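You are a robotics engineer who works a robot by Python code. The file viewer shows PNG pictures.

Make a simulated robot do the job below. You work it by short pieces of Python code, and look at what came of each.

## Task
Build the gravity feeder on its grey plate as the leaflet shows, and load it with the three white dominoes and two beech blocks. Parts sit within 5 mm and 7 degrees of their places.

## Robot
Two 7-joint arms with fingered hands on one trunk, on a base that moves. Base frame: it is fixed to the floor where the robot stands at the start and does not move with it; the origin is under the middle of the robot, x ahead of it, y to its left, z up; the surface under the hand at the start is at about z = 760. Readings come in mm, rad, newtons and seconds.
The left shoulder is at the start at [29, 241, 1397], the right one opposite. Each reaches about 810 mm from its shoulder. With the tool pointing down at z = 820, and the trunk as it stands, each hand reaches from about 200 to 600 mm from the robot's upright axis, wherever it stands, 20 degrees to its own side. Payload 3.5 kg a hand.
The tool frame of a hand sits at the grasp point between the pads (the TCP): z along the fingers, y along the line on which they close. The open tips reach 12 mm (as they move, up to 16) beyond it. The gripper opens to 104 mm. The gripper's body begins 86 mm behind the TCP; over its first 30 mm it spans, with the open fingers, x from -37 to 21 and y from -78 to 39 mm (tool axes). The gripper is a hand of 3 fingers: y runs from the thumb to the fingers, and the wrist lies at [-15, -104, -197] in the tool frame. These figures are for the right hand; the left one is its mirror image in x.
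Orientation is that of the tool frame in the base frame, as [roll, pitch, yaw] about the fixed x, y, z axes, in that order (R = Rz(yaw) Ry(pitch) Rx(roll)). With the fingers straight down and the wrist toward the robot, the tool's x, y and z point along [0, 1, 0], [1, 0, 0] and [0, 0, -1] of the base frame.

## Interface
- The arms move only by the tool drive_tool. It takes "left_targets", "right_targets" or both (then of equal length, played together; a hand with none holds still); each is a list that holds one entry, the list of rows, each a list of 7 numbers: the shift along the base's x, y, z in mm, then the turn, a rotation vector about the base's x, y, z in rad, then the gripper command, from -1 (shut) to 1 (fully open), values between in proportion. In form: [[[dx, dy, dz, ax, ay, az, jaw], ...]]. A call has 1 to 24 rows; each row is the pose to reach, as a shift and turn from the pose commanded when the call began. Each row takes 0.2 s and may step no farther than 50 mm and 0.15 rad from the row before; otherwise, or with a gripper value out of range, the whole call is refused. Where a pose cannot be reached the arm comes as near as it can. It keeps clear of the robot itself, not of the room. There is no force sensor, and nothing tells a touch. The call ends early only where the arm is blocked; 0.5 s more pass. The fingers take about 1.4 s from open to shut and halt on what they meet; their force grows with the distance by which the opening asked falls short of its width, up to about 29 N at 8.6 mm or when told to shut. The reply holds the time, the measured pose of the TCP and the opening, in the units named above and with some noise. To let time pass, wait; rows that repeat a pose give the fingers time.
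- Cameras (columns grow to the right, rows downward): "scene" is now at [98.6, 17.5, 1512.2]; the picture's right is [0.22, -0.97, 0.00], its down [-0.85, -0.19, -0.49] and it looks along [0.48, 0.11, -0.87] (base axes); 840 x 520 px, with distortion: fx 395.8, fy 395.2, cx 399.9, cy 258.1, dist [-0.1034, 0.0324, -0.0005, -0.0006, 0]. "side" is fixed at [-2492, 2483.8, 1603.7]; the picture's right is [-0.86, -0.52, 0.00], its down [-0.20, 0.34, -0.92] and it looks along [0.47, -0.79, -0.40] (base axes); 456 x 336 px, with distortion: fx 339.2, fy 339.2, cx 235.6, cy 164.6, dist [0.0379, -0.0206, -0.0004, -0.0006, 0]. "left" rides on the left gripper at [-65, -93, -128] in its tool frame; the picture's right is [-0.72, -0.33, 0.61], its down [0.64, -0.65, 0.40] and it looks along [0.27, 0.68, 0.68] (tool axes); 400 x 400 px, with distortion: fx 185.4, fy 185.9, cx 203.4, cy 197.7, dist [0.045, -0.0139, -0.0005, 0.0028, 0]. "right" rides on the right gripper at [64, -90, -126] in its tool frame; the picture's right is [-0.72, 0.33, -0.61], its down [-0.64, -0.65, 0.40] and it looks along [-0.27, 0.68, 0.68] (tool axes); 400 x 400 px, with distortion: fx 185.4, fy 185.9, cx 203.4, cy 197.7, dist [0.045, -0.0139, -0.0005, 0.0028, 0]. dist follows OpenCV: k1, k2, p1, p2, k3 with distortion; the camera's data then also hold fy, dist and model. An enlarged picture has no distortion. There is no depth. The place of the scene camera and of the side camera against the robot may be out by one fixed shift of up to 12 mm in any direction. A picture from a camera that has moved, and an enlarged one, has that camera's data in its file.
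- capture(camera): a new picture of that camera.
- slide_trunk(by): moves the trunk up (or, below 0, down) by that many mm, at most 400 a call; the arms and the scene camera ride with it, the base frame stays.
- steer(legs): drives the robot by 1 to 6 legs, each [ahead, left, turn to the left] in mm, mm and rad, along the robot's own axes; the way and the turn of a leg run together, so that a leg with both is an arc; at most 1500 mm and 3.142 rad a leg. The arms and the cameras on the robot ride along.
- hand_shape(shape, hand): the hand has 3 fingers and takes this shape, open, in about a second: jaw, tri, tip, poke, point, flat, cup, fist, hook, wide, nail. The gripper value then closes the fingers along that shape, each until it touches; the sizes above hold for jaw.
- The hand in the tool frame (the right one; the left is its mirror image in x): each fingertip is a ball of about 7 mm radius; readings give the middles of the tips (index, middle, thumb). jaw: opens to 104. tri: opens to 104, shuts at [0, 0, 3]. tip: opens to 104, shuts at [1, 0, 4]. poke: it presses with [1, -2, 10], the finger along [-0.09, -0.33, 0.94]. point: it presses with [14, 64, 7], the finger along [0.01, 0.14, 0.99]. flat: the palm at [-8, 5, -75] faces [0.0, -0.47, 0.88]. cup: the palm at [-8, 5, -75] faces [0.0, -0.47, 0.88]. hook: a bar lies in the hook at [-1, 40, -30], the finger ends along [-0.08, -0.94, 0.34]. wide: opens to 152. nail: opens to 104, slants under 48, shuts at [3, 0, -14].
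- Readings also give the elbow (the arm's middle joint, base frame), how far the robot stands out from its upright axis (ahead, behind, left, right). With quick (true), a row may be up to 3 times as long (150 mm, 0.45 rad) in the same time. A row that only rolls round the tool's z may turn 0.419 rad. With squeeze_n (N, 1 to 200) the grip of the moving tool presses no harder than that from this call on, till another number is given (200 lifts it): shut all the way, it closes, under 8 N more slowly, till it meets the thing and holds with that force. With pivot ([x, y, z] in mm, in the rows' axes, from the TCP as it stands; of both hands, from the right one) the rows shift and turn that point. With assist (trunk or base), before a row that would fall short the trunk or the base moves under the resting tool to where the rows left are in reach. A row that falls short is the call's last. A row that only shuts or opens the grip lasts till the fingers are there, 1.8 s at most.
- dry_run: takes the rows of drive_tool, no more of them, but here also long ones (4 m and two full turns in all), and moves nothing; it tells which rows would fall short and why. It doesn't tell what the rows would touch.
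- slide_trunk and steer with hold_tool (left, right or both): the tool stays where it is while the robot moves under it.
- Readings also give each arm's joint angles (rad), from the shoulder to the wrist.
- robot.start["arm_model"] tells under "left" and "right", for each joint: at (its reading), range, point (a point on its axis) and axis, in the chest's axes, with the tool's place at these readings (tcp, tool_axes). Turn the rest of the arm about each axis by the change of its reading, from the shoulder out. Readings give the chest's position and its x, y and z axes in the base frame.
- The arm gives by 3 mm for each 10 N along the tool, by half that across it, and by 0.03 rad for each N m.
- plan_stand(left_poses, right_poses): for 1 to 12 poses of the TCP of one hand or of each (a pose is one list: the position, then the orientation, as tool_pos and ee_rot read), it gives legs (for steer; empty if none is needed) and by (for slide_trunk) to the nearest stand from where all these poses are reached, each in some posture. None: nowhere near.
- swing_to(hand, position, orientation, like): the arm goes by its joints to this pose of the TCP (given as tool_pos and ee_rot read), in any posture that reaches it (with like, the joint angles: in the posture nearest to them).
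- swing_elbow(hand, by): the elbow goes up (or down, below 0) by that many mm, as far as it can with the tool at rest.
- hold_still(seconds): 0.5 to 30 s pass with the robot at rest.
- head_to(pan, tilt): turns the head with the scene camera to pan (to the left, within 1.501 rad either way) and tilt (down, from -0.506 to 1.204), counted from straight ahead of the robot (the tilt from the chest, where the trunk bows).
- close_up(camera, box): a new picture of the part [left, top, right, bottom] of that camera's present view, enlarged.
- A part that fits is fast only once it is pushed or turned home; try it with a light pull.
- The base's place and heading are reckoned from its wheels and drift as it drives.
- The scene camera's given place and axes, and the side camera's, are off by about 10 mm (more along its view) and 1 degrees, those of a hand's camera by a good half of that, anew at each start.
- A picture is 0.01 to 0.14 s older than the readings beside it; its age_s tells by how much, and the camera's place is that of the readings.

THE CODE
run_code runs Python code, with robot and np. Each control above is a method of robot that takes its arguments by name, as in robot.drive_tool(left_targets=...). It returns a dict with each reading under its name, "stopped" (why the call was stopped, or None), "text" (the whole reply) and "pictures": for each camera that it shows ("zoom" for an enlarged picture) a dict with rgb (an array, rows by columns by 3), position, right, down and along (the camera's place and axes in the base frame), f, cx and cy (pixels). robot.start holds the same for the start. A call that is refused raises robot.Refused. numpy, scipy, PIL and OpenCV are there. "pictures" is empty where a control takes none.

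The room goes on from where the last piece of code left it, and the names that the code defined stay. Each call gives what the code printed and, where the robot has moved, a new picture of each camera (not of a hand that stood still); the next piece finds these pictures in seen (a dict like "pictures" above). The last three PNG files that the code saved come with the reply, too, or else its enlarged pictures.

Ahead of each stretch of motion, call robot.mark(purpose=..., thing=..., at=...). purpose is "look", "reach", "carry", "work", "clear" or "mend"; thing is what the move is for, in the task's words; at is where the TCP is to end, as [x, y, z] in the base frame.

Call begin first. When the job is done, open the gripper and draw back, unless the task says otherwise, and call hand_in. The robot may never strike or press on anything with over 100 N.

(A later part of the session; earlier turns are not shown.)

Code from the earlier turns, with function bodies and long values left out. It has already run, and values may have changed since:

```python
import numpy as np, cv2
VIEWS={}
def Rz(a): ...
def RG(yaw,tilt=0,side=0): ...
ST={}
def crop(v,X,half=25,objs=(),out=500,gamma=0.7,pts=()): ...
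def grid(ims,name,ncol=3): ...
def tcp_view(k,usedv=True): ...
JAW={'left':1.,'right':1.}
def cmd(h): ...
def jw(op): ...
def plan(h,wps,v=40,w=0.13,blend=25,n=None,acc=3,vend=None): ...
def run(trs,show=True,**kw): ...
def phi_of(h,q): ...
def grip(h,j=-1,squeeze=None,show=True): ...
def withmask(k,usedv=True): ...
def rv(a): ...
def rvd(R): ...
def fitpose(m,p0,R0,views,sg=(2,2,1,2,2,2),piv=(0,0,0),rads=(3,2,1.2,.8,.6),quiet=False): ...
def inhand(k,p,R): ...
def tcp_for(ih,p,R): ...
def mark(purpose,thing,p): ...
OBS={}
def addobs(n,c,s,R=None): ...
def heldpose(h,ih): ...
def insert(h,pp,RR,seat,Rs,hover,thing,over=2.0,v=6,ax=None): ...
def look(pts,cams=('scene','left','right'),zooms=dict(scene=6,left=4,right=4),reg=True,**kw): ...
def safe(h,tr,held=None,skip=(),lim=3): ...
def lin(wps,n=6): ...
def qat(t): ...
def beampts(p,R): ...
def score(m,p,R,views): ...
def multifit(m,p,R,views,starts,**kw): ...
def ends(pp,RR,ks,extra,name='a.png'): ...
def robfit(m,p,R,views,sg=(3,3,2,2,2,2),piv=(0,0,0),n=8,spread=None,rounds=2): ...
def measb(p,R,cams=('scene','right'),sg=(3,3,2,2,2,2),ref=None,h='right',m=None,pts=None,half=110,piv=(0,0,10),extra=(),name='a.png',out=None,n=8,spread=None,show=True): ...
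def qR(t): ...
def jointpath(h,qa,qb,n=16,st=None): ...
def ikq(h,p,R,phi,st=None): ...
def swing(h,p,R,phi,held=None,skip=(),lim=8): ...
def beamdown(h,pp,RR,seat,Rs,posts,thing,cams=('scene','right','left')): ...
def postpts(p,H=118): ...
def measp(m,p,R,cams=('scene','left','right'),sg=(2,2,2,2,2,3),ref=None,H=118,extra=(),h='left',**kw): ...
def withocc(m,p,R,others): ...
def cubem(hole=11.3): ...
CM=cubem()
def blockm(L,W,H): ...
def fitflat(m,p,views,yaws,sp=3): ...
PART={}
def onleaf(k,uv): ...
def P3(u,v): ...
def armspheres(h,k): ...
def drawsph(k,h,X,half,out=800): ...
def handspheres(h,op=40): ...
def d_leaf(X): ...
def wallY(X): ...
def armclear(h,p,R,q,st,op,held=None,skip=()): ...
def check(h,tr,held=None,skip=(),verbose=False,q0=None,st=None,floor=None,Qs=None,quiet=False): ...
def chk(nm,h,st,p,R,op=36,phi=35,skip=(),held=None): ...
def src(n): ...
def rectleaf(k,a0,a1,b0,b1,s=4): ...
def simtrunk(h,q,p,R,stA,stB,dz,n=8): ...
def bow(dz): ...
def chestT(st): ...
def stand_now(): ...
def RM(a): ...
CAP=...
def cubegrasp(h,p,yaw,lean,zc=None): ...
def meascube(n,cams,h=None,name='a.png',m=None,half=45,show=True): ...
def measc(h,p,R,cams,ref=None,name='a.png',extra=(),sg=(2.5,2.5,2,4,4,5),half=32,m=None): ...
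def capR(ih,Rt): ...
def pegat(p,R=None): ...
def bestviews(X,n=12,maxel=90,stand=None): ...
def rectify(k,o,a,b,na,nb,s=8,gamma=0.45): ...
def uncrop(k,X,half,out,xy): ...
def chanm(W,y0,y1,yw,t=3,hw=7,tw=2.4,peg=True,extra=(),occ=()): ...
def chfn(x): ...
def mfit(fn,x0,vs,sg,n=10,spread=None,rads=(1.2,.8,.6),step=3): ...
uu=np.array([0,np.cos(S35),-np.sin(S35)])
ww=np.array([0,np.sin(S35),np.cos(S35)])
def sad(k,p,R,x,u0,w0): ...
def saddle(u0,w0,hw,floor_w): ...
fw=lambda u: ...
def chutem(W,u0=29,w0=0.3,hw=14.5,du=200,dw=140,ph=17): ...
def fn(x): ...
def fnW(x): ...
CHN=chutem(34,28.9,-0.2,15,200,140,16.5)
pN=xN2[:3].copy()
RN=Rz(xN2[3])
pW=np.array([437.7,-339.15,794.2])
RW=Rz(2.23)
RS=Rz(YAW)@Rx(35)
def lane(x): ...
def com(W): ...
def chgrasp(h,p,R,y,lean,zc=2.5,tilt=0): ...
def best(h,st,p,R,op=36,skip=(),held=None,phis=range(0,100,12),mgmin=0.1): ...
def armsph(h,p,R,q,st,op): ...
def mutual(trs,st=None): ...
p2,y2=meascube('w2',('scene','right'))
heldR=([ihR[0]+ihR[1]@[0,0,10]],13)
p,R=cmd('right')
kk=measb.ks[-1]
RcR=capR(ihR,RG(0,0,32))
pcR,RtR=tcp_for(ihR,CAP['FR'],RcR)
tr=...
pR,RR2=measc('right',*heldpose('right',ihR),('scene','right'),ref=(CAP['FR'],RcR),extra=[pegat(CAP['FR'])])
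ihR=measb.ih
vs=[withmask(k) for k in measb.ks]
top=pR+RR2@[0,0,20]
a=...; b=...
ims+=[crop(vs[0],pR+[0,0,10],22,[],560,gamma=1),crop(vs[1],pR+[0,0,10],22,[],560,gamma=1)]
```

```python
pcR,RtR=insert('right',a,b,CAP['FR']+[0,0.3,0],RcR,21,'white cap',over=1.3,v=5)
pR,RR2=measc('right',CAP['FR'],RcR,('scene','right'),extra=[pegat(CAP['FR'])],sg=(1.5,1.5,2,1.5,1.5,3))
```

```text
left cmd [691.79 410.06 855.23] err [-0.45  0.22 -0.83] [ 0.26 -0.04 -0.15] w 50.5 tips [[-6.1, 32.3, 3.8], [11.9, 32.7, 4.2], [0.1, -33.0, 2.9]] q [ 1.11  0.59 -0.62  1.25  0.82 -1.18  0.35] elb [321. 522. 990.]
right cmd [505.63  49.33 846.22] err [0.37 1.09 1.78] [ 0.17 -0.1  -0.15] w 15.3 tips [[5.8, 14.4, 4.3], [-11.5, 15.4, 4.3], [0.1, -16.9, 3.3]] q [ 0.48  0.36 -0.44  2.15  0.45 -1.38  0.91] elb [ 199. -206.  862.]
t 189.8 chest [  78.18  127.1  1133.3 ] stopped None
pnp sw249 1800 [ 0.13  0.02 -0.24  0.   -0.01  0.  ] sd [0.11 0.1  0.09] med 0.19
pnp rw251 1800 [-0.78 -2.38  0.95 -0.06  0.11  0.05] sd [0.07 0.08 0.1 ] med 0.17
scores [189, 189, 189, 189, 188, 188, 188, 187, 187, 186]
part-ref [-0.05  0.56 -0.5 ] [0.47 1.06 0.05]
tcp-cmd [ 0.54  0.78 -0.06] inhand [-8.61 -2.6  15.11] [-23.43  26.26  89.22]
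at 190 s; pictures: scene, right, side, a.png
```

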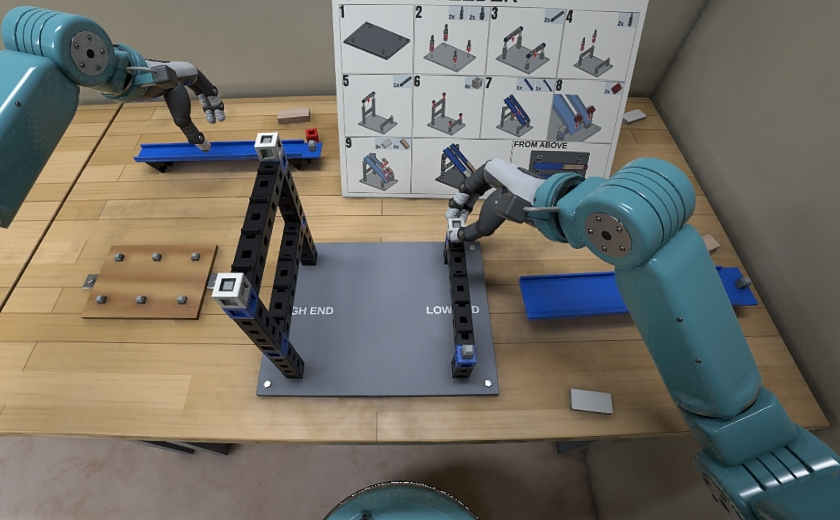

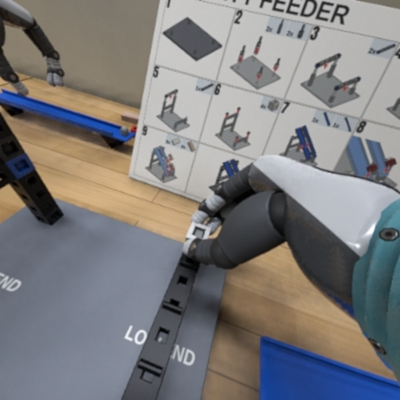

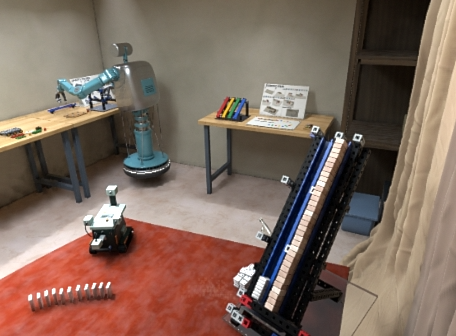

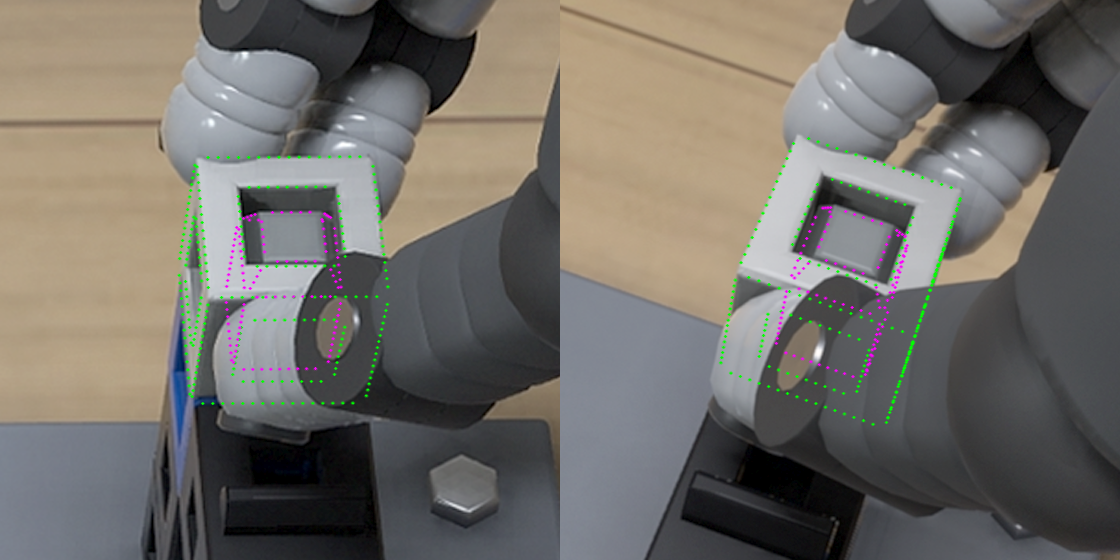

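```python
addobs('capFR',CAP['FR']+[0,0,10],(20,20,20))
g3,Rg3=cubegrasp('right',PART['w3'][0],PART['w3'][1],0); print(g3)
p,R=cmd('right'); j0=JAW['right']; JAW['right']=jw(36)
tr=plan('right',[(p+[0,-15,28],R),((530,-180,870),RG(0,0,15)),(g3+[-70,5,70],Rg3)],v=[11,36,32],blend=[14,80]); check('right',tr)
for ex,Re in (((495,-20,880),RG(0,0,28)),((495,-60,880),RG(0,0,25))):
    tr=plan('right',[(p+[0,-15,28],R),(ex,Re)],v=[11,30],blend=12); check('right',tr); q1=check.q
    for d in([-70,0,70],[-100,0,80]):
        qb=ikq('right',g3+d,Rg3,18); trj,Qs=jointpath('right',q1,qb,n=24); check('right',trj,Qs=Qs)
JAW['right']=j0
```

```text
[ 681.4  -289.09  774.98]
16 rows, end phi 42 q [ 0.78  0.78 -0.27  1.53  0.76 -1.29  0.16] {'mg': (0.32, 3), 'wall': (12.41, 11), 'FR': (6.48, 0), 'lobeam': (5.38, 0), 'capFR': (6.48, 0)}
7 rows, end phi 34 q [ 0.51  0.52 -0.28  2.24  0.68 -1.48  0.83] {'mg': (0.27, 6), 'FR': (6.48, 0), 'lobeam': (5.43, 0), 'capFR': (6.48, 0)}
24 rows, end phi 18 q [ 0.75  0.51  0.07  1.52  0.52 -1.47 -0.09] {'mg': (0.27, 0), 'leaf': (20.17, 17)}
24 rows, end phi 18 q [ 0.66  0.53  0.14  1.67  0.54 -1.55 -0.07] {'mg': (0.27, 0), 'leaf': (43.19, 17)}
9 rows, end phi 36 q [ 0.48  0.6  -0.21  2.23  0.75 -1.48  0.77] {'mg': (0.28, 6), 'FR': (6.48, 0), 'lobeam': (5.16, 0), 'capFR': (6.48, 0)}
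24 rows, end phi 18 q [ 0.75  0.51  0.07  1.52  0.52 -1.47 -0.09] {'mg': (0.28, 0), 'leaf': (28.27, 16)}
24 rows, end phi 18 q [ 0.66  0.53  0.14  1.67  0.54 -1.55 -0.07] {'mg': (0.28, 0)}
at 190 s; pictures: none, as the robot has not moved
```

```python
p,R=cmd('right'); mark('clear','white cap',(495,-50,880)); grip('right',jw(36),show=False)
tr=plan('right',[(p+[0,-15,28],R),((495,-50,880),RG(0,0,25))],v=[11,30],blend=12); safe('right',tr); run({'right':tr},show=False)
mark('reach','white cap',g3); swing('right',g3+[-75,0,70],Rg3,18)
p3,y3=meascube('w3',('scene','right'),show=False); e3=meascube.err
g3,Rg3=cubegrasp('right',p3,y3,0); g3=g3+Rg3@[-0.3,1.2,0]-e3*[0.7,0.7,1]
tr=plan('right',[(g3+[-4,0,32],Rg3,jw(32)),(g3,Rg3)],v=[20,9],blend=14,acc=2); safe('right',tr,skip=('w3',)); run({'right':tr})
def tipsin(h,p,R):
    kk=[k for k in VIEWS if k[0]==h[0]][-1]; t=tcp_view(kk); o=np.array([R.T@(t[0]+t[1]@np.array(f)-p) for f in ST[h+'_fingertips']]); print('tips in part',o.round(1).tolist()); return o
p3,y3=meascube('w3',('scene','right')); o=tipsin('right',p3,Rz(y3))
```

```text
8 rows, end phi 36 q [ 0.5   0.58 -0.23  2.24  0.72 -1.49  0.79] {'mg': (0.27, 7), 'FR': (6.48, 0), 'lobeam': (5.45, 0), 'capFR': (6.48, 0)}
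16 rows, end phi 18 q [ 0.73  0.51  0.08  1.54  0.52 -1.48 -0.09] {'mg': (0.28, 0), 'leaf': (29.94, 11)}
left cmd [691.79 410.06 855.23] err [-0.42  0.42 -0.83] [ 0.26  0.03 -0.17] w 50.5 tips [[-6.1, 32.3, 3.8], [11.9, 32.7, 4.2], [0.1, -33.0, 2.9]] q [ 1.11  0.59 -0.62  1.25  0.82 -1.18  0.35] elb [321. 522. 990.]
right cmd [ 606.4  -289.09  844.98] err [-0.38  0.35 -0.18] [ 0.12  0.21 -0.19] w 35.7 tips [[6.1, 24.8, 4.0], [-11.4, 24.2, 4.0], [0.3, -25.8, 3.3]] q [ 0.73  0.53  0.08  1.54  0.53 -1.47 -0.08] elb [ 253. -264.  920.]
t 195.3 chest [  78.51  127.26 1133.1 ] stopped None
phi 18.67466798034169 [748.0, 240.0, 468.0, 474.0]
pnp sw253 1800 [ 0.01  0.15 -0.25  0.   -0.02  0.  ] sd [0.11 0.1  0.09] med 0.18
pnp rw255 919 [-0.73  0.3   0.98 -0.05  0.04  0.02] sd [0.13 0.09 0.09] med 0.23
w3 [ 681.35 -291.51  759.78] -0.47 d [-0.04 -0.12  0.  ] -0.18
right tcp-cmd [ 1.18  0.37 -0.86] [ 0.21  0.08 -0.02]
9 rows, end phi 15 q [ 0.95  0.42 -0.03  0.97  0.47 -1.12 -0.22] {'reach': (41.29, 8), 'mg': (0.56, 0), 'table': (4.56, 8)}
left cmd [691.79 410.06 855.23] err [-0.34  0.31 -0.73] [ 0.26  0.03 -0.17] w 50.5 tips [[-6.1, 32.3, 3.8], [11.9, 32.7, 4.2], [0.1, -33.0, 2.9]] q [ 1.11  0.59 -0.62  1.25  0.82 -1.18  0.35] elb [321. 522. 990.]
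right cmd [ 681.74 -289.79  775.84] err [ 0.55  0.65 -0.74] [ 0.12  0.15 -0.  ] w 33.2 tips [[5.2, 23.2, 3.7], [-10.4, 23.7, 2.8], [0.1, -24.2, 3.0]] q [ 0.96  0.42 -0.04  0.96  0.48 -1.12 -0.23] elb [ 307. -235.  952.]
t 197.5 chest [  78.49  127.16 1133.1 ] stopped None
pnp sw257 1800 [ 0.08  0.02 -0.15  0.   -0.    0.  ] sd [0.11 0.1  0.1 ] med 0.19
pnp rw259 145 [ 0.72  0.1   0.35 -0.12  0.08  0.02] sd [0.12 0.12 0.07] med 0.41
w3 [ 681.43 -291.43  759.78] -0.38 d [0.08 0.09 0.  ] 0.09
right tcp-cmd [ 1.66  0.29 -0.55] [0.19 0.02 0.17]
tips in part [[25.2, 7.2, 11.8], [25.7, -8.4, 12.7], [-22.2, 2.0, 12.5]]
at 198 s; pictures: scene, right, side, a.png
```

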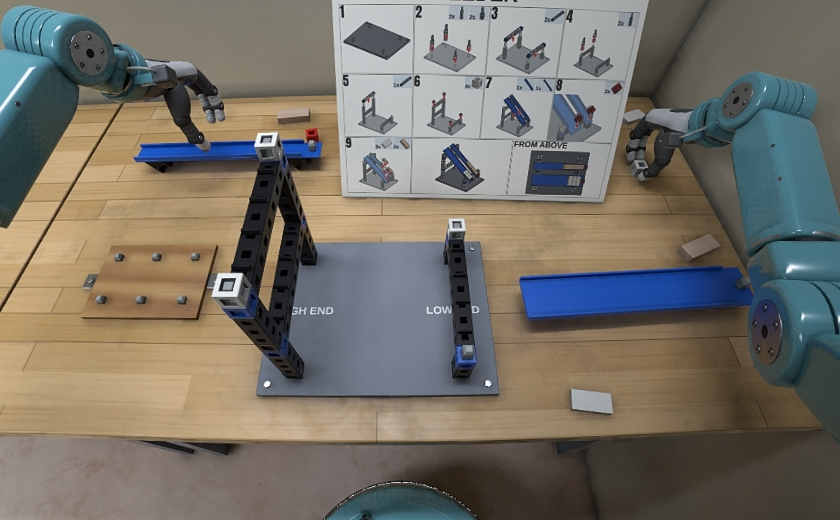

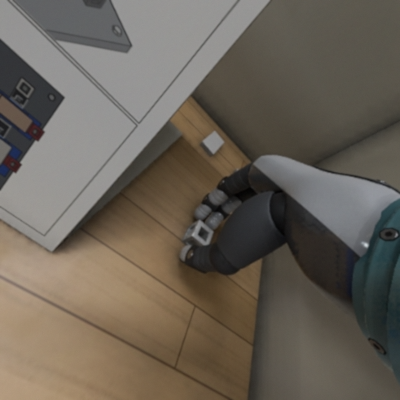

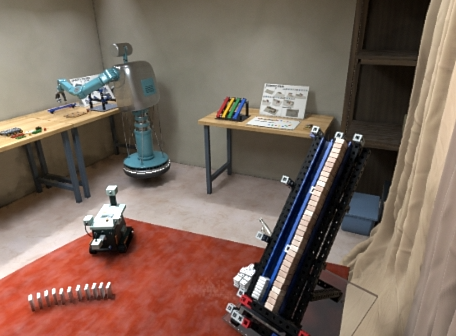

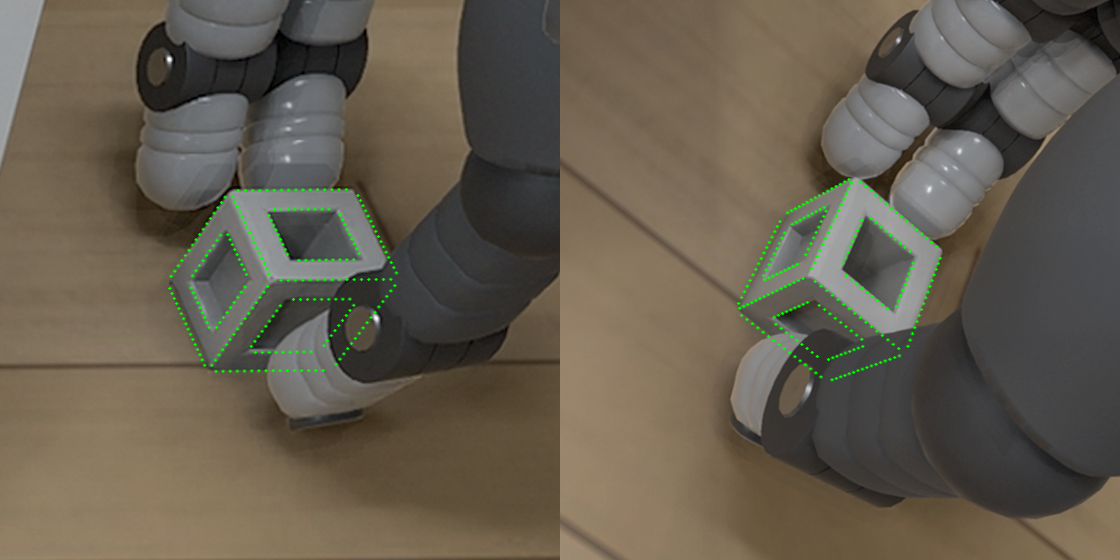

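```python
grip('right',-1,squeeze=5,show=False)
pR,RR3=measc('right',p3,Rz(y3),('scene','right'),sg=(2,2,.5,1.5,1.5,5),name='b.png'); ihR=measb.ih
assert 12<ST['right_gripper_width']<19 and np.linalg.norm(pR-p3)<4
heldR=([ihR[0]+ihR[1]@[0,0,10]],13); OBS.pop('w3'); p,R=cmd('right')
RcR=capR(ihR,RG(90)); pcR,RtR=tcp_for(ihR,CAP['NR'],RcR)
tr=plan('right',[(p+[-3,0,36],R),((545,-255,850),RG(12)),((430,-90,880),RG(58)),(pcR+[12,-38,38],RtR),(pcR+[0,0,26],RtR)],v=[12,32,36,30,12],blend=[16,60,70,22]); safe('right',tr,heldR,lim=1)
mark('carry','white cap',pcR+[0,0,26]); run({'right':tr})
pR,RR3=measc('right',*heldpose('right',ihR),('scene','right'),ref=(CAP['NR'],RcR),extra=[pegat(CAP['NR'])],sg=(2,2,2,2,2,4)); ihR=measb.ih
```

```text
pnp sw261 1800 [ 0.1   0.07 -0.19  0.   -0.01  0.  ] sd [0.11 0.1  0.09] med 0.19
pnp rw263 145 [ 0.74  0.17  0.39 -0.14  0.07  0.01] sd [0.12 0.12 0.07] med 0.39
scores [182, 180, 179, 179, 179, 179, 178, 178, 178, 177]
part-ref [ 0.08 -0.81 -0.32] [-1.05  0.3   0.69]
tcp-cmd [ 1.55  0.14 -0.15] inhand [-2.65 -1.78 16.23] [-1.22  0.29  0.65]
24 rows, end phi 28 q [ 0.57  0.32 -0.45  2.36  1.12 -1.88 -0.39] {'reach': (42.64, 0), 'mg': (0.1, 19), 'table': (0.72, 0), 'NR': (5.0, 23), 'lobeam': (18.5, 23)}
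left cmd [691.79 410.06 855.23] err [-0.44  0.32 -0.73] [ 0.26  0.03 -0.17] w 50.5 tips [[-6.1, 32.3, 3.8], [11.9, 32.7, 4.2], [0.1, -33.0, 2.9]] q [ 1.11  0.59 -0.62  1.26  0.82 -1.18  0.36] elb [320. 524. 988.]
right cmd [341.43  53.04 871.57] err [-1.04  1.55  0.53] [ 0.15 -0.02 -0.04] w 14.7 tips [[5.8, 13.7, 3.8], [-11.4, 15.5, 2.9], [-0.1, -17.1, 2.7]] q [ 0.67  0.5  -0.58  2.36  1.21 -1.68 -0.3 ] elb [ 244. -241.  895.]
t 204.3 chest [  78.69  127.13 1132.5 ] stopped None
pnp sw265 1800 [ 0.07  0.04 -0.23  0.   -0.01  0.  ] sd [0.11 0.1  0.1 ] med 0.18
pnp rw267 1289 [-0.23 -1.39 -0.27 -0.04 -0.11  0.05] sd [0.12 0.12 0.14] med 0.17
scores [218, 218, 218, 218, 217, 216, 216, 216, 215, 215]
part-ref [-0.37  1.03 25.41] [-1.65  0.06 -1.55]
tcp-cmd [ 0.12  1.64 -0.91] inhand [-2.14 -2.47 15.9 ] [-1.11  2.21 -0.97]
at 204 s; pictures: scene, right, side, b.png, a.png
```

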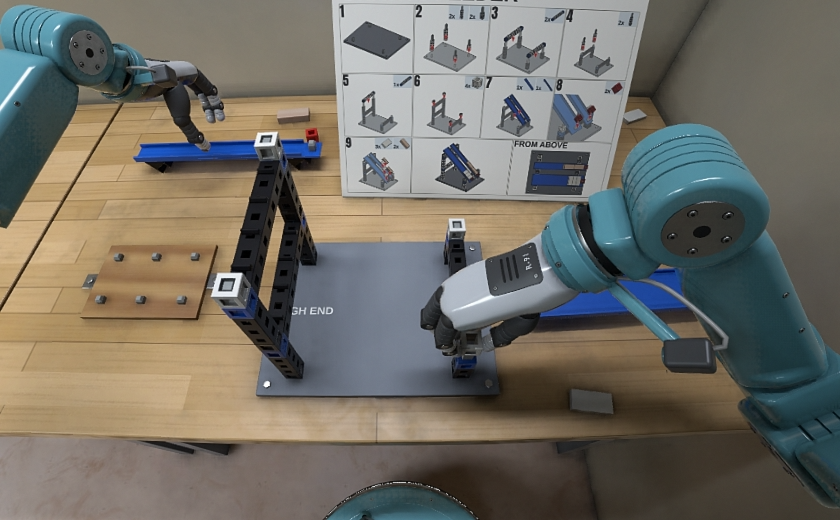

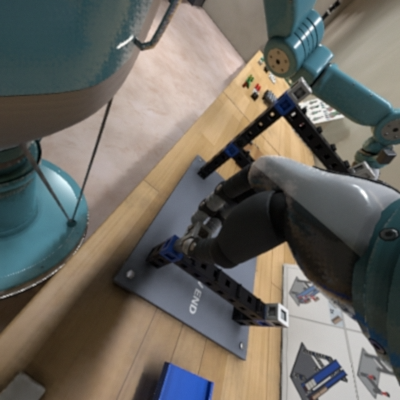

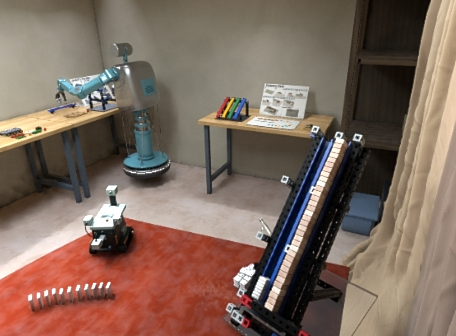

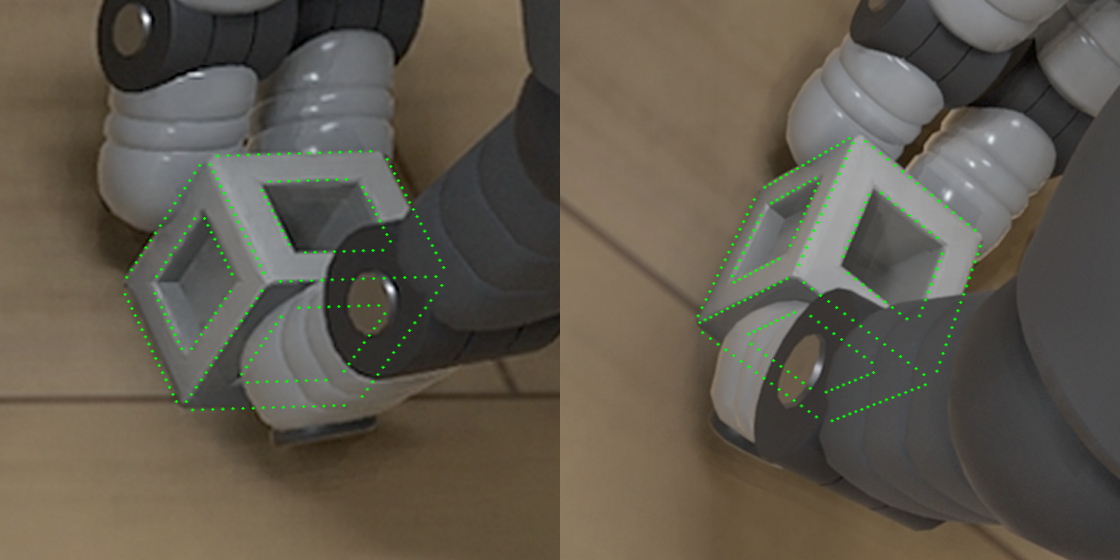

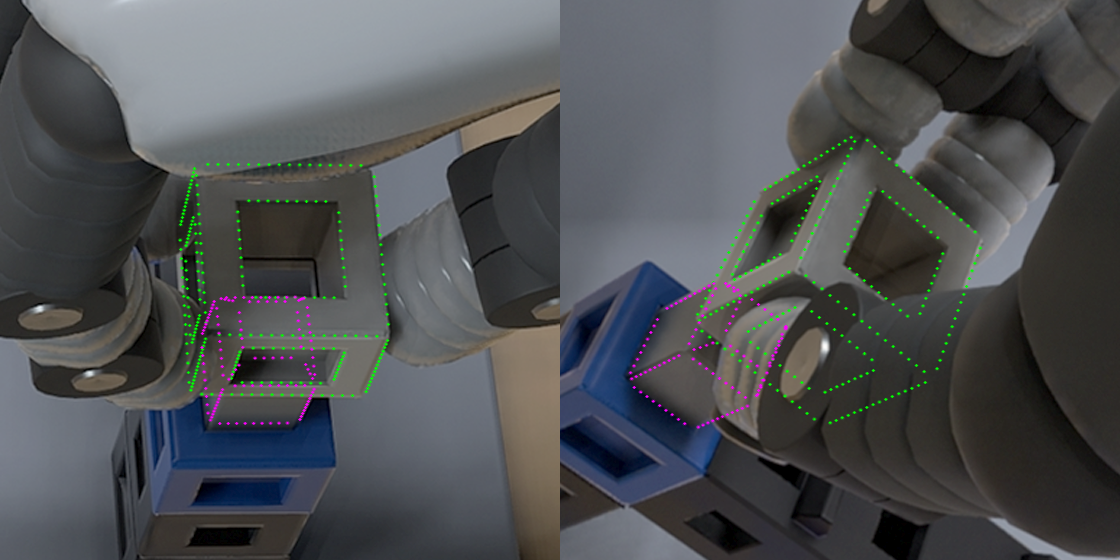

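```python
pcR,RtR=insert('right',pR+[0,0.3,0],rv([-0.7,0,-1.2])@RcR,CAP['NR']+[-0.5,0.4,0],RcR,21,'white cap',over=1.3,v=5)
pR,RR3=measc('right',CAP['NR'],RcR,('scene','right'),extra=[pegat(CAP['NR'])],sg=(1.5,1.5,2,1.5,1.5,3))
```

```text
left cmd [691.79 410.06 855.23] err [-0.44  0.32 -0.63] [ 0.26 -0.04 -0.15] w 50.5 tips [[-6.1, 32.3, 3.8], [11.9, 32.7, 4.2], [0.1, -33.0, 2.9]] q [ 1.11  0.59 -0.62  1.26  0.82 -1.18  0.36] elb [320. 524. 988.]
right cmd [341.3   51.86 844.86] err [-0.25  0.73  0.54] [ 0.08 -0.08  0.01] w 17.1 tips [[5.8, 13.7, 3.8], [-11.0, 13.3, 3.4], [0.9, -17.0, 3.3]] q [ 0.6   0.53 -0.6   2.32  1.18 -1.61 -0.41] elb [ 224. -249.  891.]
t 205.9 chest [  78.59  127.14 1132.5 ] stopped None
pnp sw269 1800 [ 0.12 -0.01 -0.14  0.01 -0.    0.  ] sd [0.11 0.11 0.1 ] med 0.19
pnp rw271 1077 [-1.74 -0.7  -0.23 -0.04 -0.1   0.02] sd [0.11 0.1  0.14] med 0.17
scores [219, 219, 219, 218, 218, 218, 218, 218, 218, 217]
part-ref [ 0.02 -0.67  0.04] [-0.   -0.51 -2.73]
tcp-cmd [ 0.76  1.06 -0.35] inhand [-1.95 -2.58 15.1 ] [-1.63  1.06 -3.46]
at 206 s; pictures: scene, right, side, a.png
```

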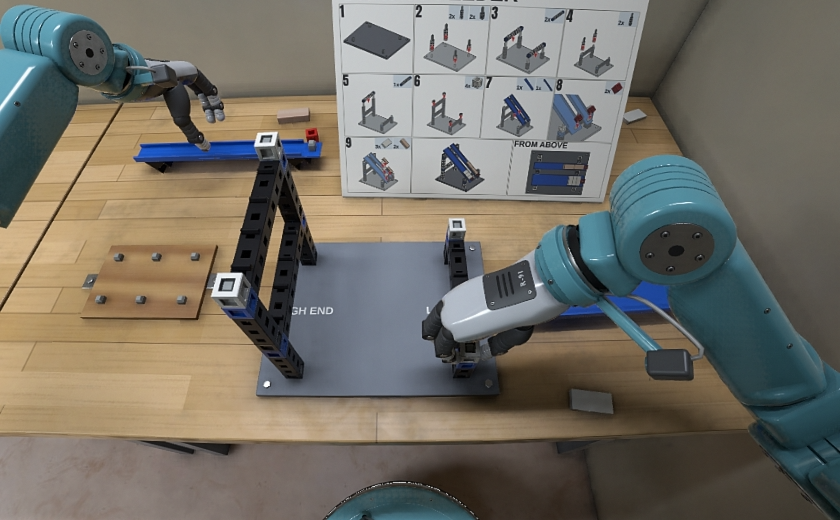

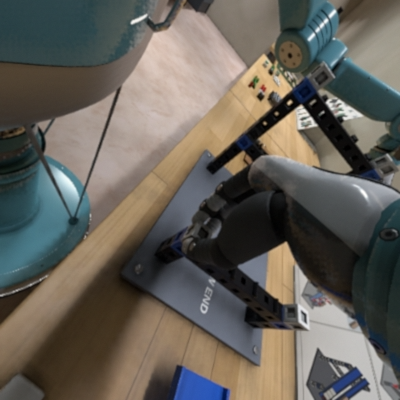

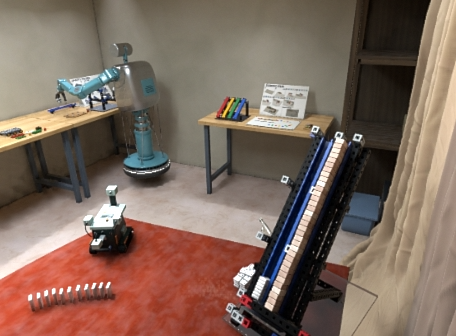

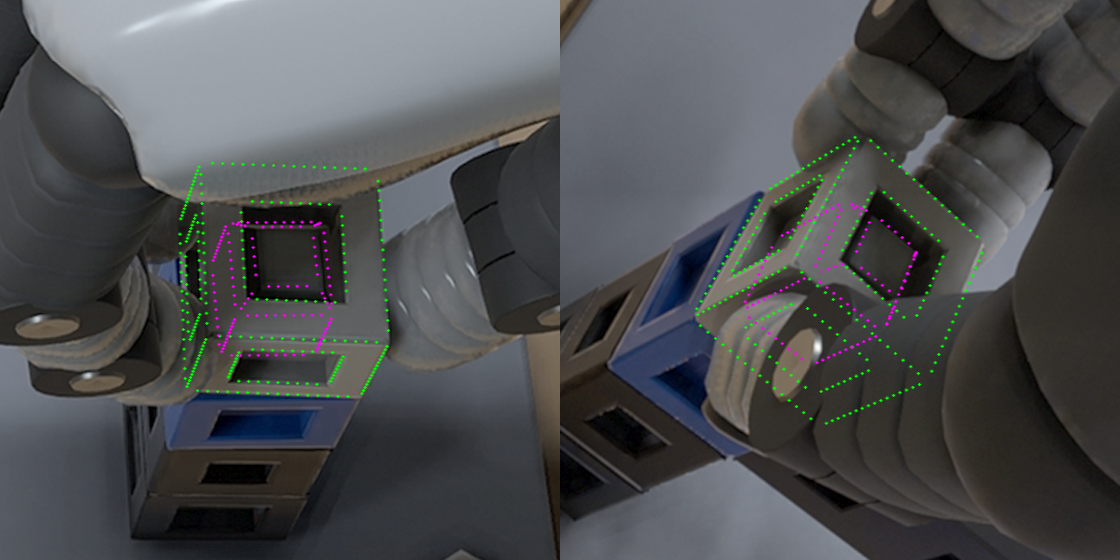

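```python
addobs('capNR',CAP['NR']+[0,0,10],(20,20,20))
def fmt(b): return '   -   ' if b is None else f'{b[1]:.2f}/{b[3]}{b[2][:4]}/{b[4]}'
def redput(h,x,k,lean):
    pc=lane(x); Rc=RS@Rz(90*k); g,Rg=cubegrasp(h,[0,0,0],0,lean); return pc+Rc@g,Rc@Rg
for X0 in(10,60):
  for dz in(-40,-70,-100,-130,-160):
    st=(X0,129,-0.3,dz); o=[]
    for ln in(-10,0): g,Rg=chgrasp('left',lane(36),RS,147,ln); o.append(best('left',st,g+[0,0,10],Rg,40,('narrow',)))
    for ln in(0,):
        o.append(best('right',st,*chgrasp('right',pW,RW,147,ln),76,('wide',))); g,Rg=chgrasp('right',lane(-36),RS,147,ln); o.append(best('right',st,g+[0,0,10],Rg,62,('wide',)))
    o.append(best('left',st,*cubegrasp('left',PART['red1'][0],PART['red1'][1],-30),36,('red1',)))
    for x in(-36,36): o.append(best('left',st,*redput('left',x,0,-30),30))
    print(X0,dz,[fmt(b) for b in o])
ks=look([pN+RN@[x,y,z] for x in(-25,25) for y in(-15,310) for z in(-35,15)],('scene','left')); vs=[withmask(k) for k in ks]
a,b=robfit(CHN,pN,RN,vs,sg=(1,1,.5,.2,.5,.3),piv=(0,146,0),n=4); print(a-pN,rvd(b@RN.T)); eL=tcp_view(ks[1])[0]-cmd('left')[0]; print(eL)
grid([crop(v,pN+RN@[0,146,0],175,[(CHN,a,b)],850) for v in vs],'a.png',2)
```

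```text
10 -40 ['0.36/84FL/72', '0.25/53ches/60', '0.54/45ches/12', '0.63/29ches/24', '   -   ', '0.15/12lobe/60', '   -   ']
10 -70 ['0.34/84FL/96', '0.25/84FL/84', '0.55/46ches/12', '0.54/32ches/24', '   -   ', '0.19/12lobe/60', '   -   ']
10 -100 ['0.35/84FL/96', '0.25/84FL/96', '0.55/49ches/12', '0.45/34ches/24', '0.56/57FL/0', '0.21/12lobe/60', '0.14/11capF/60']
10 -130 ['0.27/84FL/96', '0.16/84FL/96', '0.56/52ches/12', '0.34/35ches/24', '0.48/57FL/0', '0.23/12lobe/60', '0.18/11capF/72']
10 -160 ['0.19/84FL/96', '   -   ', '0.55/55ches/12', '0.24/36ches/24', '0.38/57FL/0', '0.23/12lobe/72', '0.21/11capF/72']
60 -40 ['0.32/84FL/96', '0.20/84FL/96', '0.50/33ches/12', '0.50/31ches/48', '0.55/57FL/0', '0.18/12lobe/60', '0.12/11capF/60']
60 -70 ['0.31/84FL/96', '0.21/84FL/96', '0.50/34ches/12', '0.41/32ches/48', '0.53/57FL/0', '0.20/12lobe/60', '0.17/11capF/60']
60 -100 ['0.24/84FL/96', '0.14/84FL/96', '0.51/36ches/12', '0.31/32ches/48', '0.49/50ches/0', '0.23/12lobe/48', '0.20/11capF/60']
60 -130 ['0.16/84FL/96', '   -   ', '0.51/38ches/12', '0.20/27ches/48', '0.39/45ches/0', '0.20/12lobe/72', '0.22/11capF/60']
60 -160 ['   -   ', '   -   ', '0.40/42ches/12', '0.10/18ches/96', '0.42/57FL/12', '0.17/12lobe/84', '0.23/11capF/72']
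pnp lw274 592 [ 0.85  0.2  -0.12  0.12  0.01  0.06] sd [0.15 0.13 0.13] med 0.34
scores [860, 860, 860, 859, 859, 859, 858, 858]
[ 0.16 -0.01 -0.18] [ 0.   -0.2   0.02]
[-1.18  1.27 -0.62]
at 206 s; pictures: a.png
```

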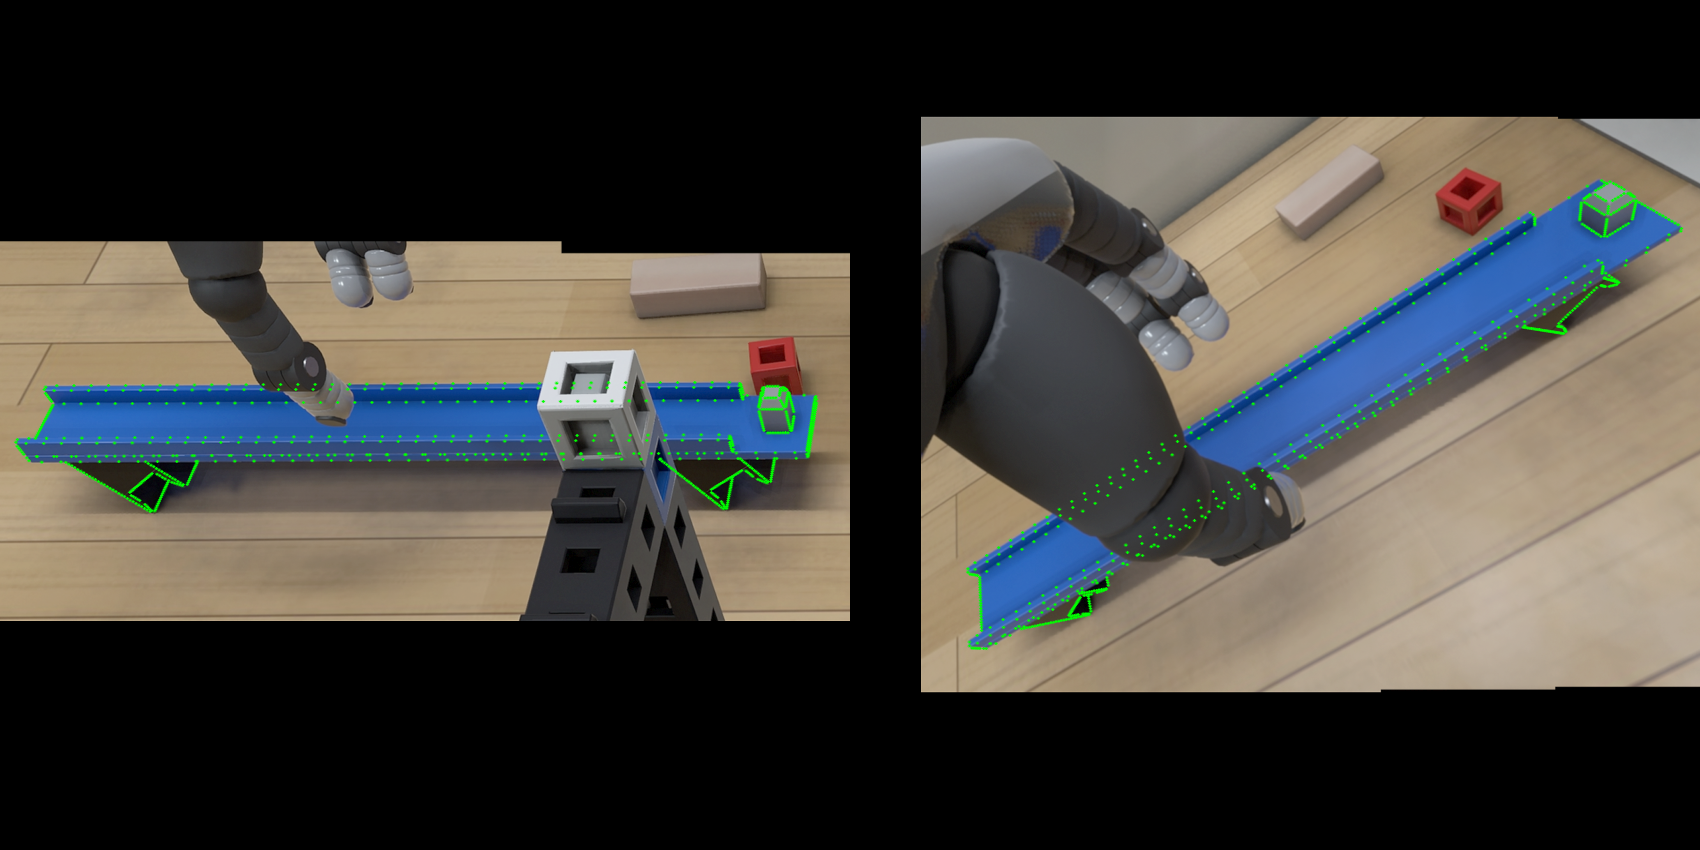

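```python
pN=a.copy(); pN[2]=794.05
gN,RgN=chgrasp('left',pN,RN,147,-10,zc=2.2); gN=gN+RgN@[0,1.2,0]-eL
gW,RgW=chgrasp('right',pW,RW,147,0,zc=2.5)
p,R=cmd('right'); j0=JAW['right']; JAW['right']=jw(36)
trR=plan('right',[(p+[0,0,30],R),((385,-30,885),RG(62),jw(76))],v=[11,30],blend=12); check('right',trR); q1=check.q; JAW['right']=jw(76)
for ph in(15,25):
    qb=ikq('right',gW+[0,0,50],RgW,ph); trj,Qs=jointpath('right',q1,qb,n=24); check('right',trj,Qs=Qs)
JAW['right']=j0
trL=plan('left',[(gN+[-1,0,26],RgN,jw(50)),(gN,RgN)],v=[12,8],blend=10,acc=2); check('left',trL,skip=('narrow',))
st0=stand_now(); stB=(st0[0],st0[1],st0[2],-100); q=simtrunk('right',qb,gW+[0,0,50],RgW,st0,stB,0,16); print(q,phi_of('right',q))
```

```text
9 rows, end phi 43 q [ 0.54  0.69 -0.31  2.43  1.14 -1.63 -0.08] {'mg': (0.08, 8), 'wall': (40.37, 8), 'NR': (7.9, 0), 'lobeam': (11.46, 0), 'capNR': (7.9, 0)}
24 rows, end phi 15 q [ 0.22  0.34  0.26  2.4   0.46 -1.81  0.06] {'mg': (0.08, 0), 'wall': (40.37, 0), 'wide': (38.68, 23)}
24 rows, end phi 25 q [ 0.19  0.49  0.2   2.4   0.54 -1.73  0.21] {'mg': (0.08, 0), 'wall': (40.37, 0), 'wide': (38.67, 23)}
8 rows, end phi 45 q [ 1.1   0.51 -0.64  1.04  0.82 -1.02  0.26] {'mg': (0.84, 0), 'table': (27.4, 7)}
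[-0.03  0.35  0.03  1.86  0.35 -1.15  0.03] 25.947556650171574
at 206 s; pictures: none, as the robot has not moved
```

```python
p,R=cmd('right'); mark('clear','white cap',(405,-20,885)); grip('right',jw(36),show=False)
trR=plan('right',[(p+[0,0,30],R),((405,-20,885),RG(66),jw(76))],v=[11,30],blend=12); safe('right',trR)
trL=plan('left',[(gN+[-1,0,26],RgN,jw(50)),(gN,RgN)],v=[12,8],blend=10,acc=2,n=len(trR)); safe('left',trL,skip=('narrow',))
run({'right':trR,'left':trL},show=False)
mark('reach','wide chute',gW+[0,0,50]); swing('right',gW+[0,0,50],RgW,15)
def chpts(p,R): return [p+R@[x,y,z] for x in(-32,32) for y in(-15,310) for z in(-35,15)]
def measch(h,m,p,R,cams,ref=None,sg=(2,2,2,1.5,2,1.5),name='a.png',n=6,show=True):
    pp,RR=measb(p,R,cams,sg=sg,ref=ref,h=h,m=m,pts=chpts(p,R),half=175,piv=(0,147,0),name=name,out=1700//len(cams),n=n,show=show)
    r=ref or (p,R); print('saddles',[(pp+RR@(uu*u+ww*w)-r[0]-r[1]@(uu*u+ww*w)).round(1) for u,w in((28.9,0),(228.9,140))]); return pp,RR
a,b=measch('left',CHN,pN,RN,('scene','left'),sg=(1,1,.5,.2,.5,.3),n=3); o=tipsin('left',a,b)
```

```text
8 rows, end phi 42 q [ 0.63  0.64 -0.37  2.33  1.16 -1.63 -0.17] {'mg': (0.16, 4), 'NR': (7.9, 0), 'lobeam': (11.6, 0), 'capNR': (7.9, 0)}
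8 rows, end phi 45 q [ 1.1   0.51 -0.64  1.04  0.82 -1.02  0.26] {'mg': (0.84, 0), 'table': (27.4, 7)}
16 rows, end phi 15 q [ 0.22  0.34  0.26  2.4   0.46 -1.81  0.06] {'mg': (0.11, 15), 'wide': (38.68, 15), 'lobeam': (43.29, 0)}
left cmd [709.33 408.76 800.53] err [-0.95  0.75 -0.23] [ 0.26  0.03 -0.17] w 50.3 tips [[-6.1, 32.3, 3.8], [9.7, 31.1, 4.2], [0.1, -33.0, 2.9]] q [ 1.1   0.5  -0.64  1.04  0.81 -1.03  0.26] elb [327. 497. 976.]
right cmd [ 431.93 -191.06  850.2 ] err [-0.17  0.35 -0.9 ] [ 0.34 -0.02 -0.01] w 76.8 tips [[6.7, 44.7, 4.4], [-11.2, 45.1, 4.3], [0.1, -45.4, 3.1]] q [ 0.16  0.58  0.18  2.4   0.59 -1.68  0.28] elb [ 117. -280.  879.]
t 210.8 chest [  78.69  127.13 1132.5 ] stopped None
phi 30.460011424391123 [765.0, 240.0, 444.0, 481.0]
pnp sw276 1800 [ 0.1   0.09 -0.21  0.   -0.01  0.  ] sd [0.11 0.1  0.1 ] med 0.19
pnp lw278 458 [ 0.85  0.66 -0.5   0.09  0.03  0.1 ] sd [0.11 0.1  0.12] med 0.37
scores [875, 875, 875, 875, 875, 875]
part-ref [-0.08 -0.03 -0.08] [ 0.01 -0.09 -0.  ]
tcp-cmd [-1.02  1.   -0.75] inhand [-143.1    -1.     30.47] [ 9.75 -0.06  0.17]
saddles [array([-0.1, -0. , -0.1]), array([-0., -0., -0.])]
tips in part [[33.7, 139.4, 3.0], [32.6, 154.9, -0.0], [-31.6, 145.9, 2.9]]
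at 211 s; pictures: scene, right, left, side, a.png
```

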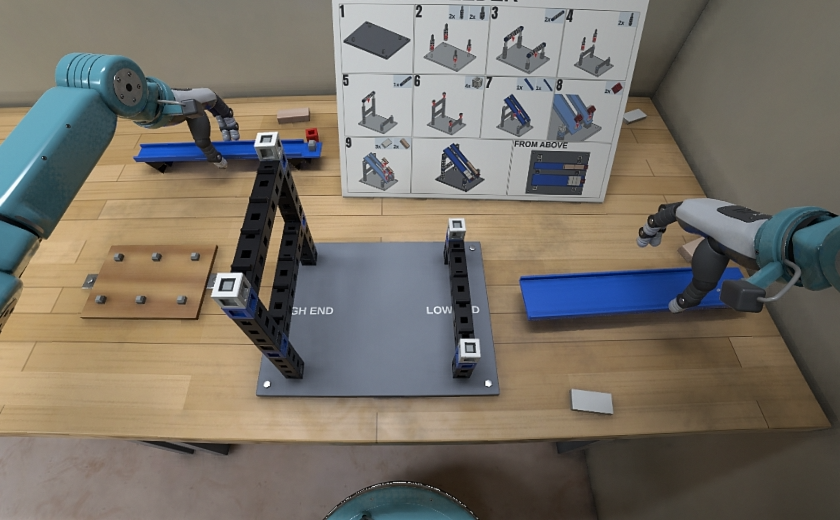

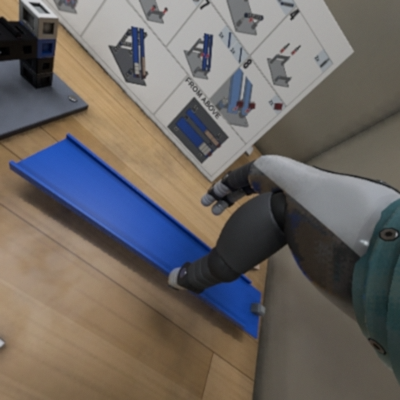

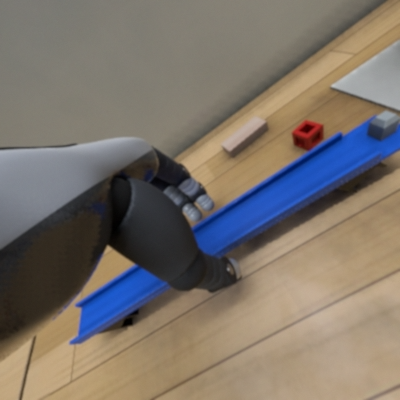

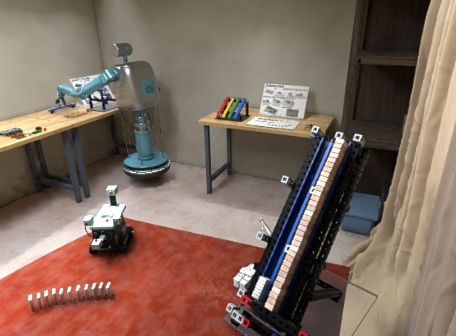

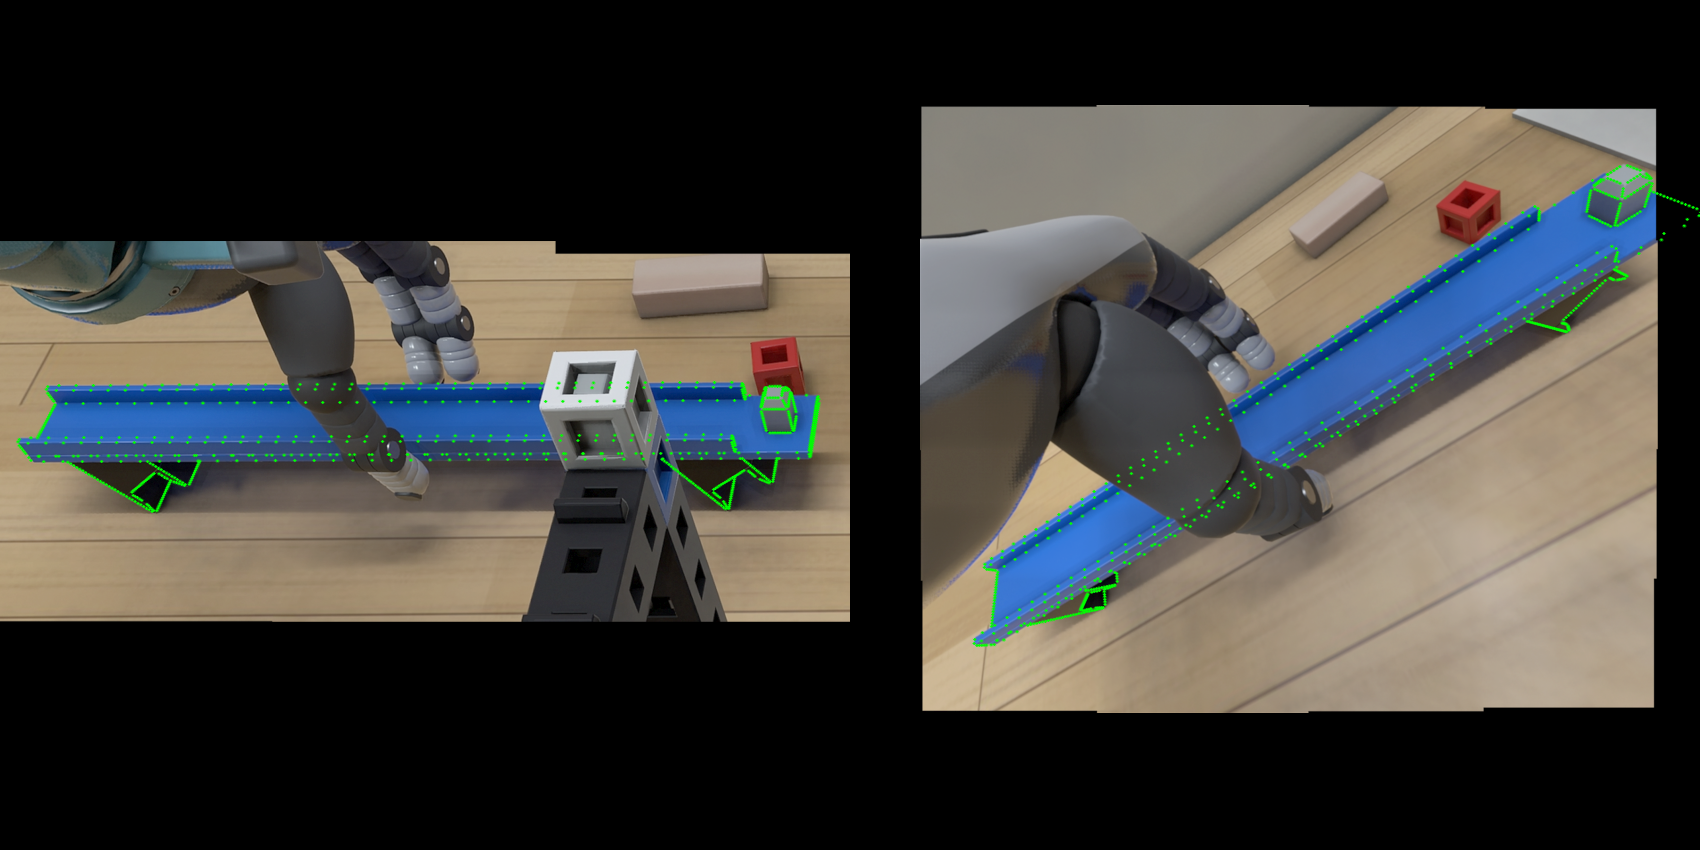

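```python
p,R=cmd('left'); run({'left':[(p+[0,0,0.4],R,-1)]*7},squeeze_n=7.5)
a,b=measch('left',CHN,pN,RN,('scene','left'),sg=(2,2,.7,.5,2,1.5),n=5); o=tipsin('left',a,b)
```

```text
left cmd [709.33 408.76 800.93] err [-0.85  0.73 -0.33] [ 0.26 -0.04 -0.15] w 29.2 tips [[-6.3, 19.1, 3.4], [10.7, 19.7, 4.0], [-0.3, -24.4, 2.9]] q [ 1.1   0.5  -0.64  1.04  0.81 -1.03  0.26] elb [327. 497. 976.]
right cmd [ 431.93 -191.06  850.2 ] err [-0.43  0.69 -0.4 ] [0.11 0.03 0.11] w 76.8 tips [[6.7, 44.7, 4.4], [-11.2, 45.1, 4.3], [0.1, -45.4, 3.1]] q [ 0.16  0.58  0.17  2.4   0.59 -1.68  0.28] elb [ 120. -280.  878.]
t 213.0 chest [  78.69  127.13 1132.5 ] stopped None
pnp sw280 1800 [ 0.1   0.04 -0.27  0.   -0.02  0.  ] sd [0.11 0.1  0.1 ] med 0.19
pnp lw282 430 [ 0.89  0.51 -0.52  0.1   0.03  0.11] sd [0.12 0.1  0.13] med 0.34
scores [880, 880, 880, 880, 880, 879, 386, 355, 342, 296]
part-ref [2.85 0.24 0.16] [0.02 0.92 1.3 ]
tcp-cmd [-0.94  0.97 -0.81] inhand [-142.77    1.84   30.38] [9.7  0.85 1.55]
saddles [array([2. , 0.2, 0.2]), array([-3.5,  0.2,  0.2])]
tips in part [[20.8, 138.6, 3.9], [21.9, 155.2, 0.5], [-22.5, 145.7, 2.7]]
at 213 s; pictures: scene, left, side, a.png
```

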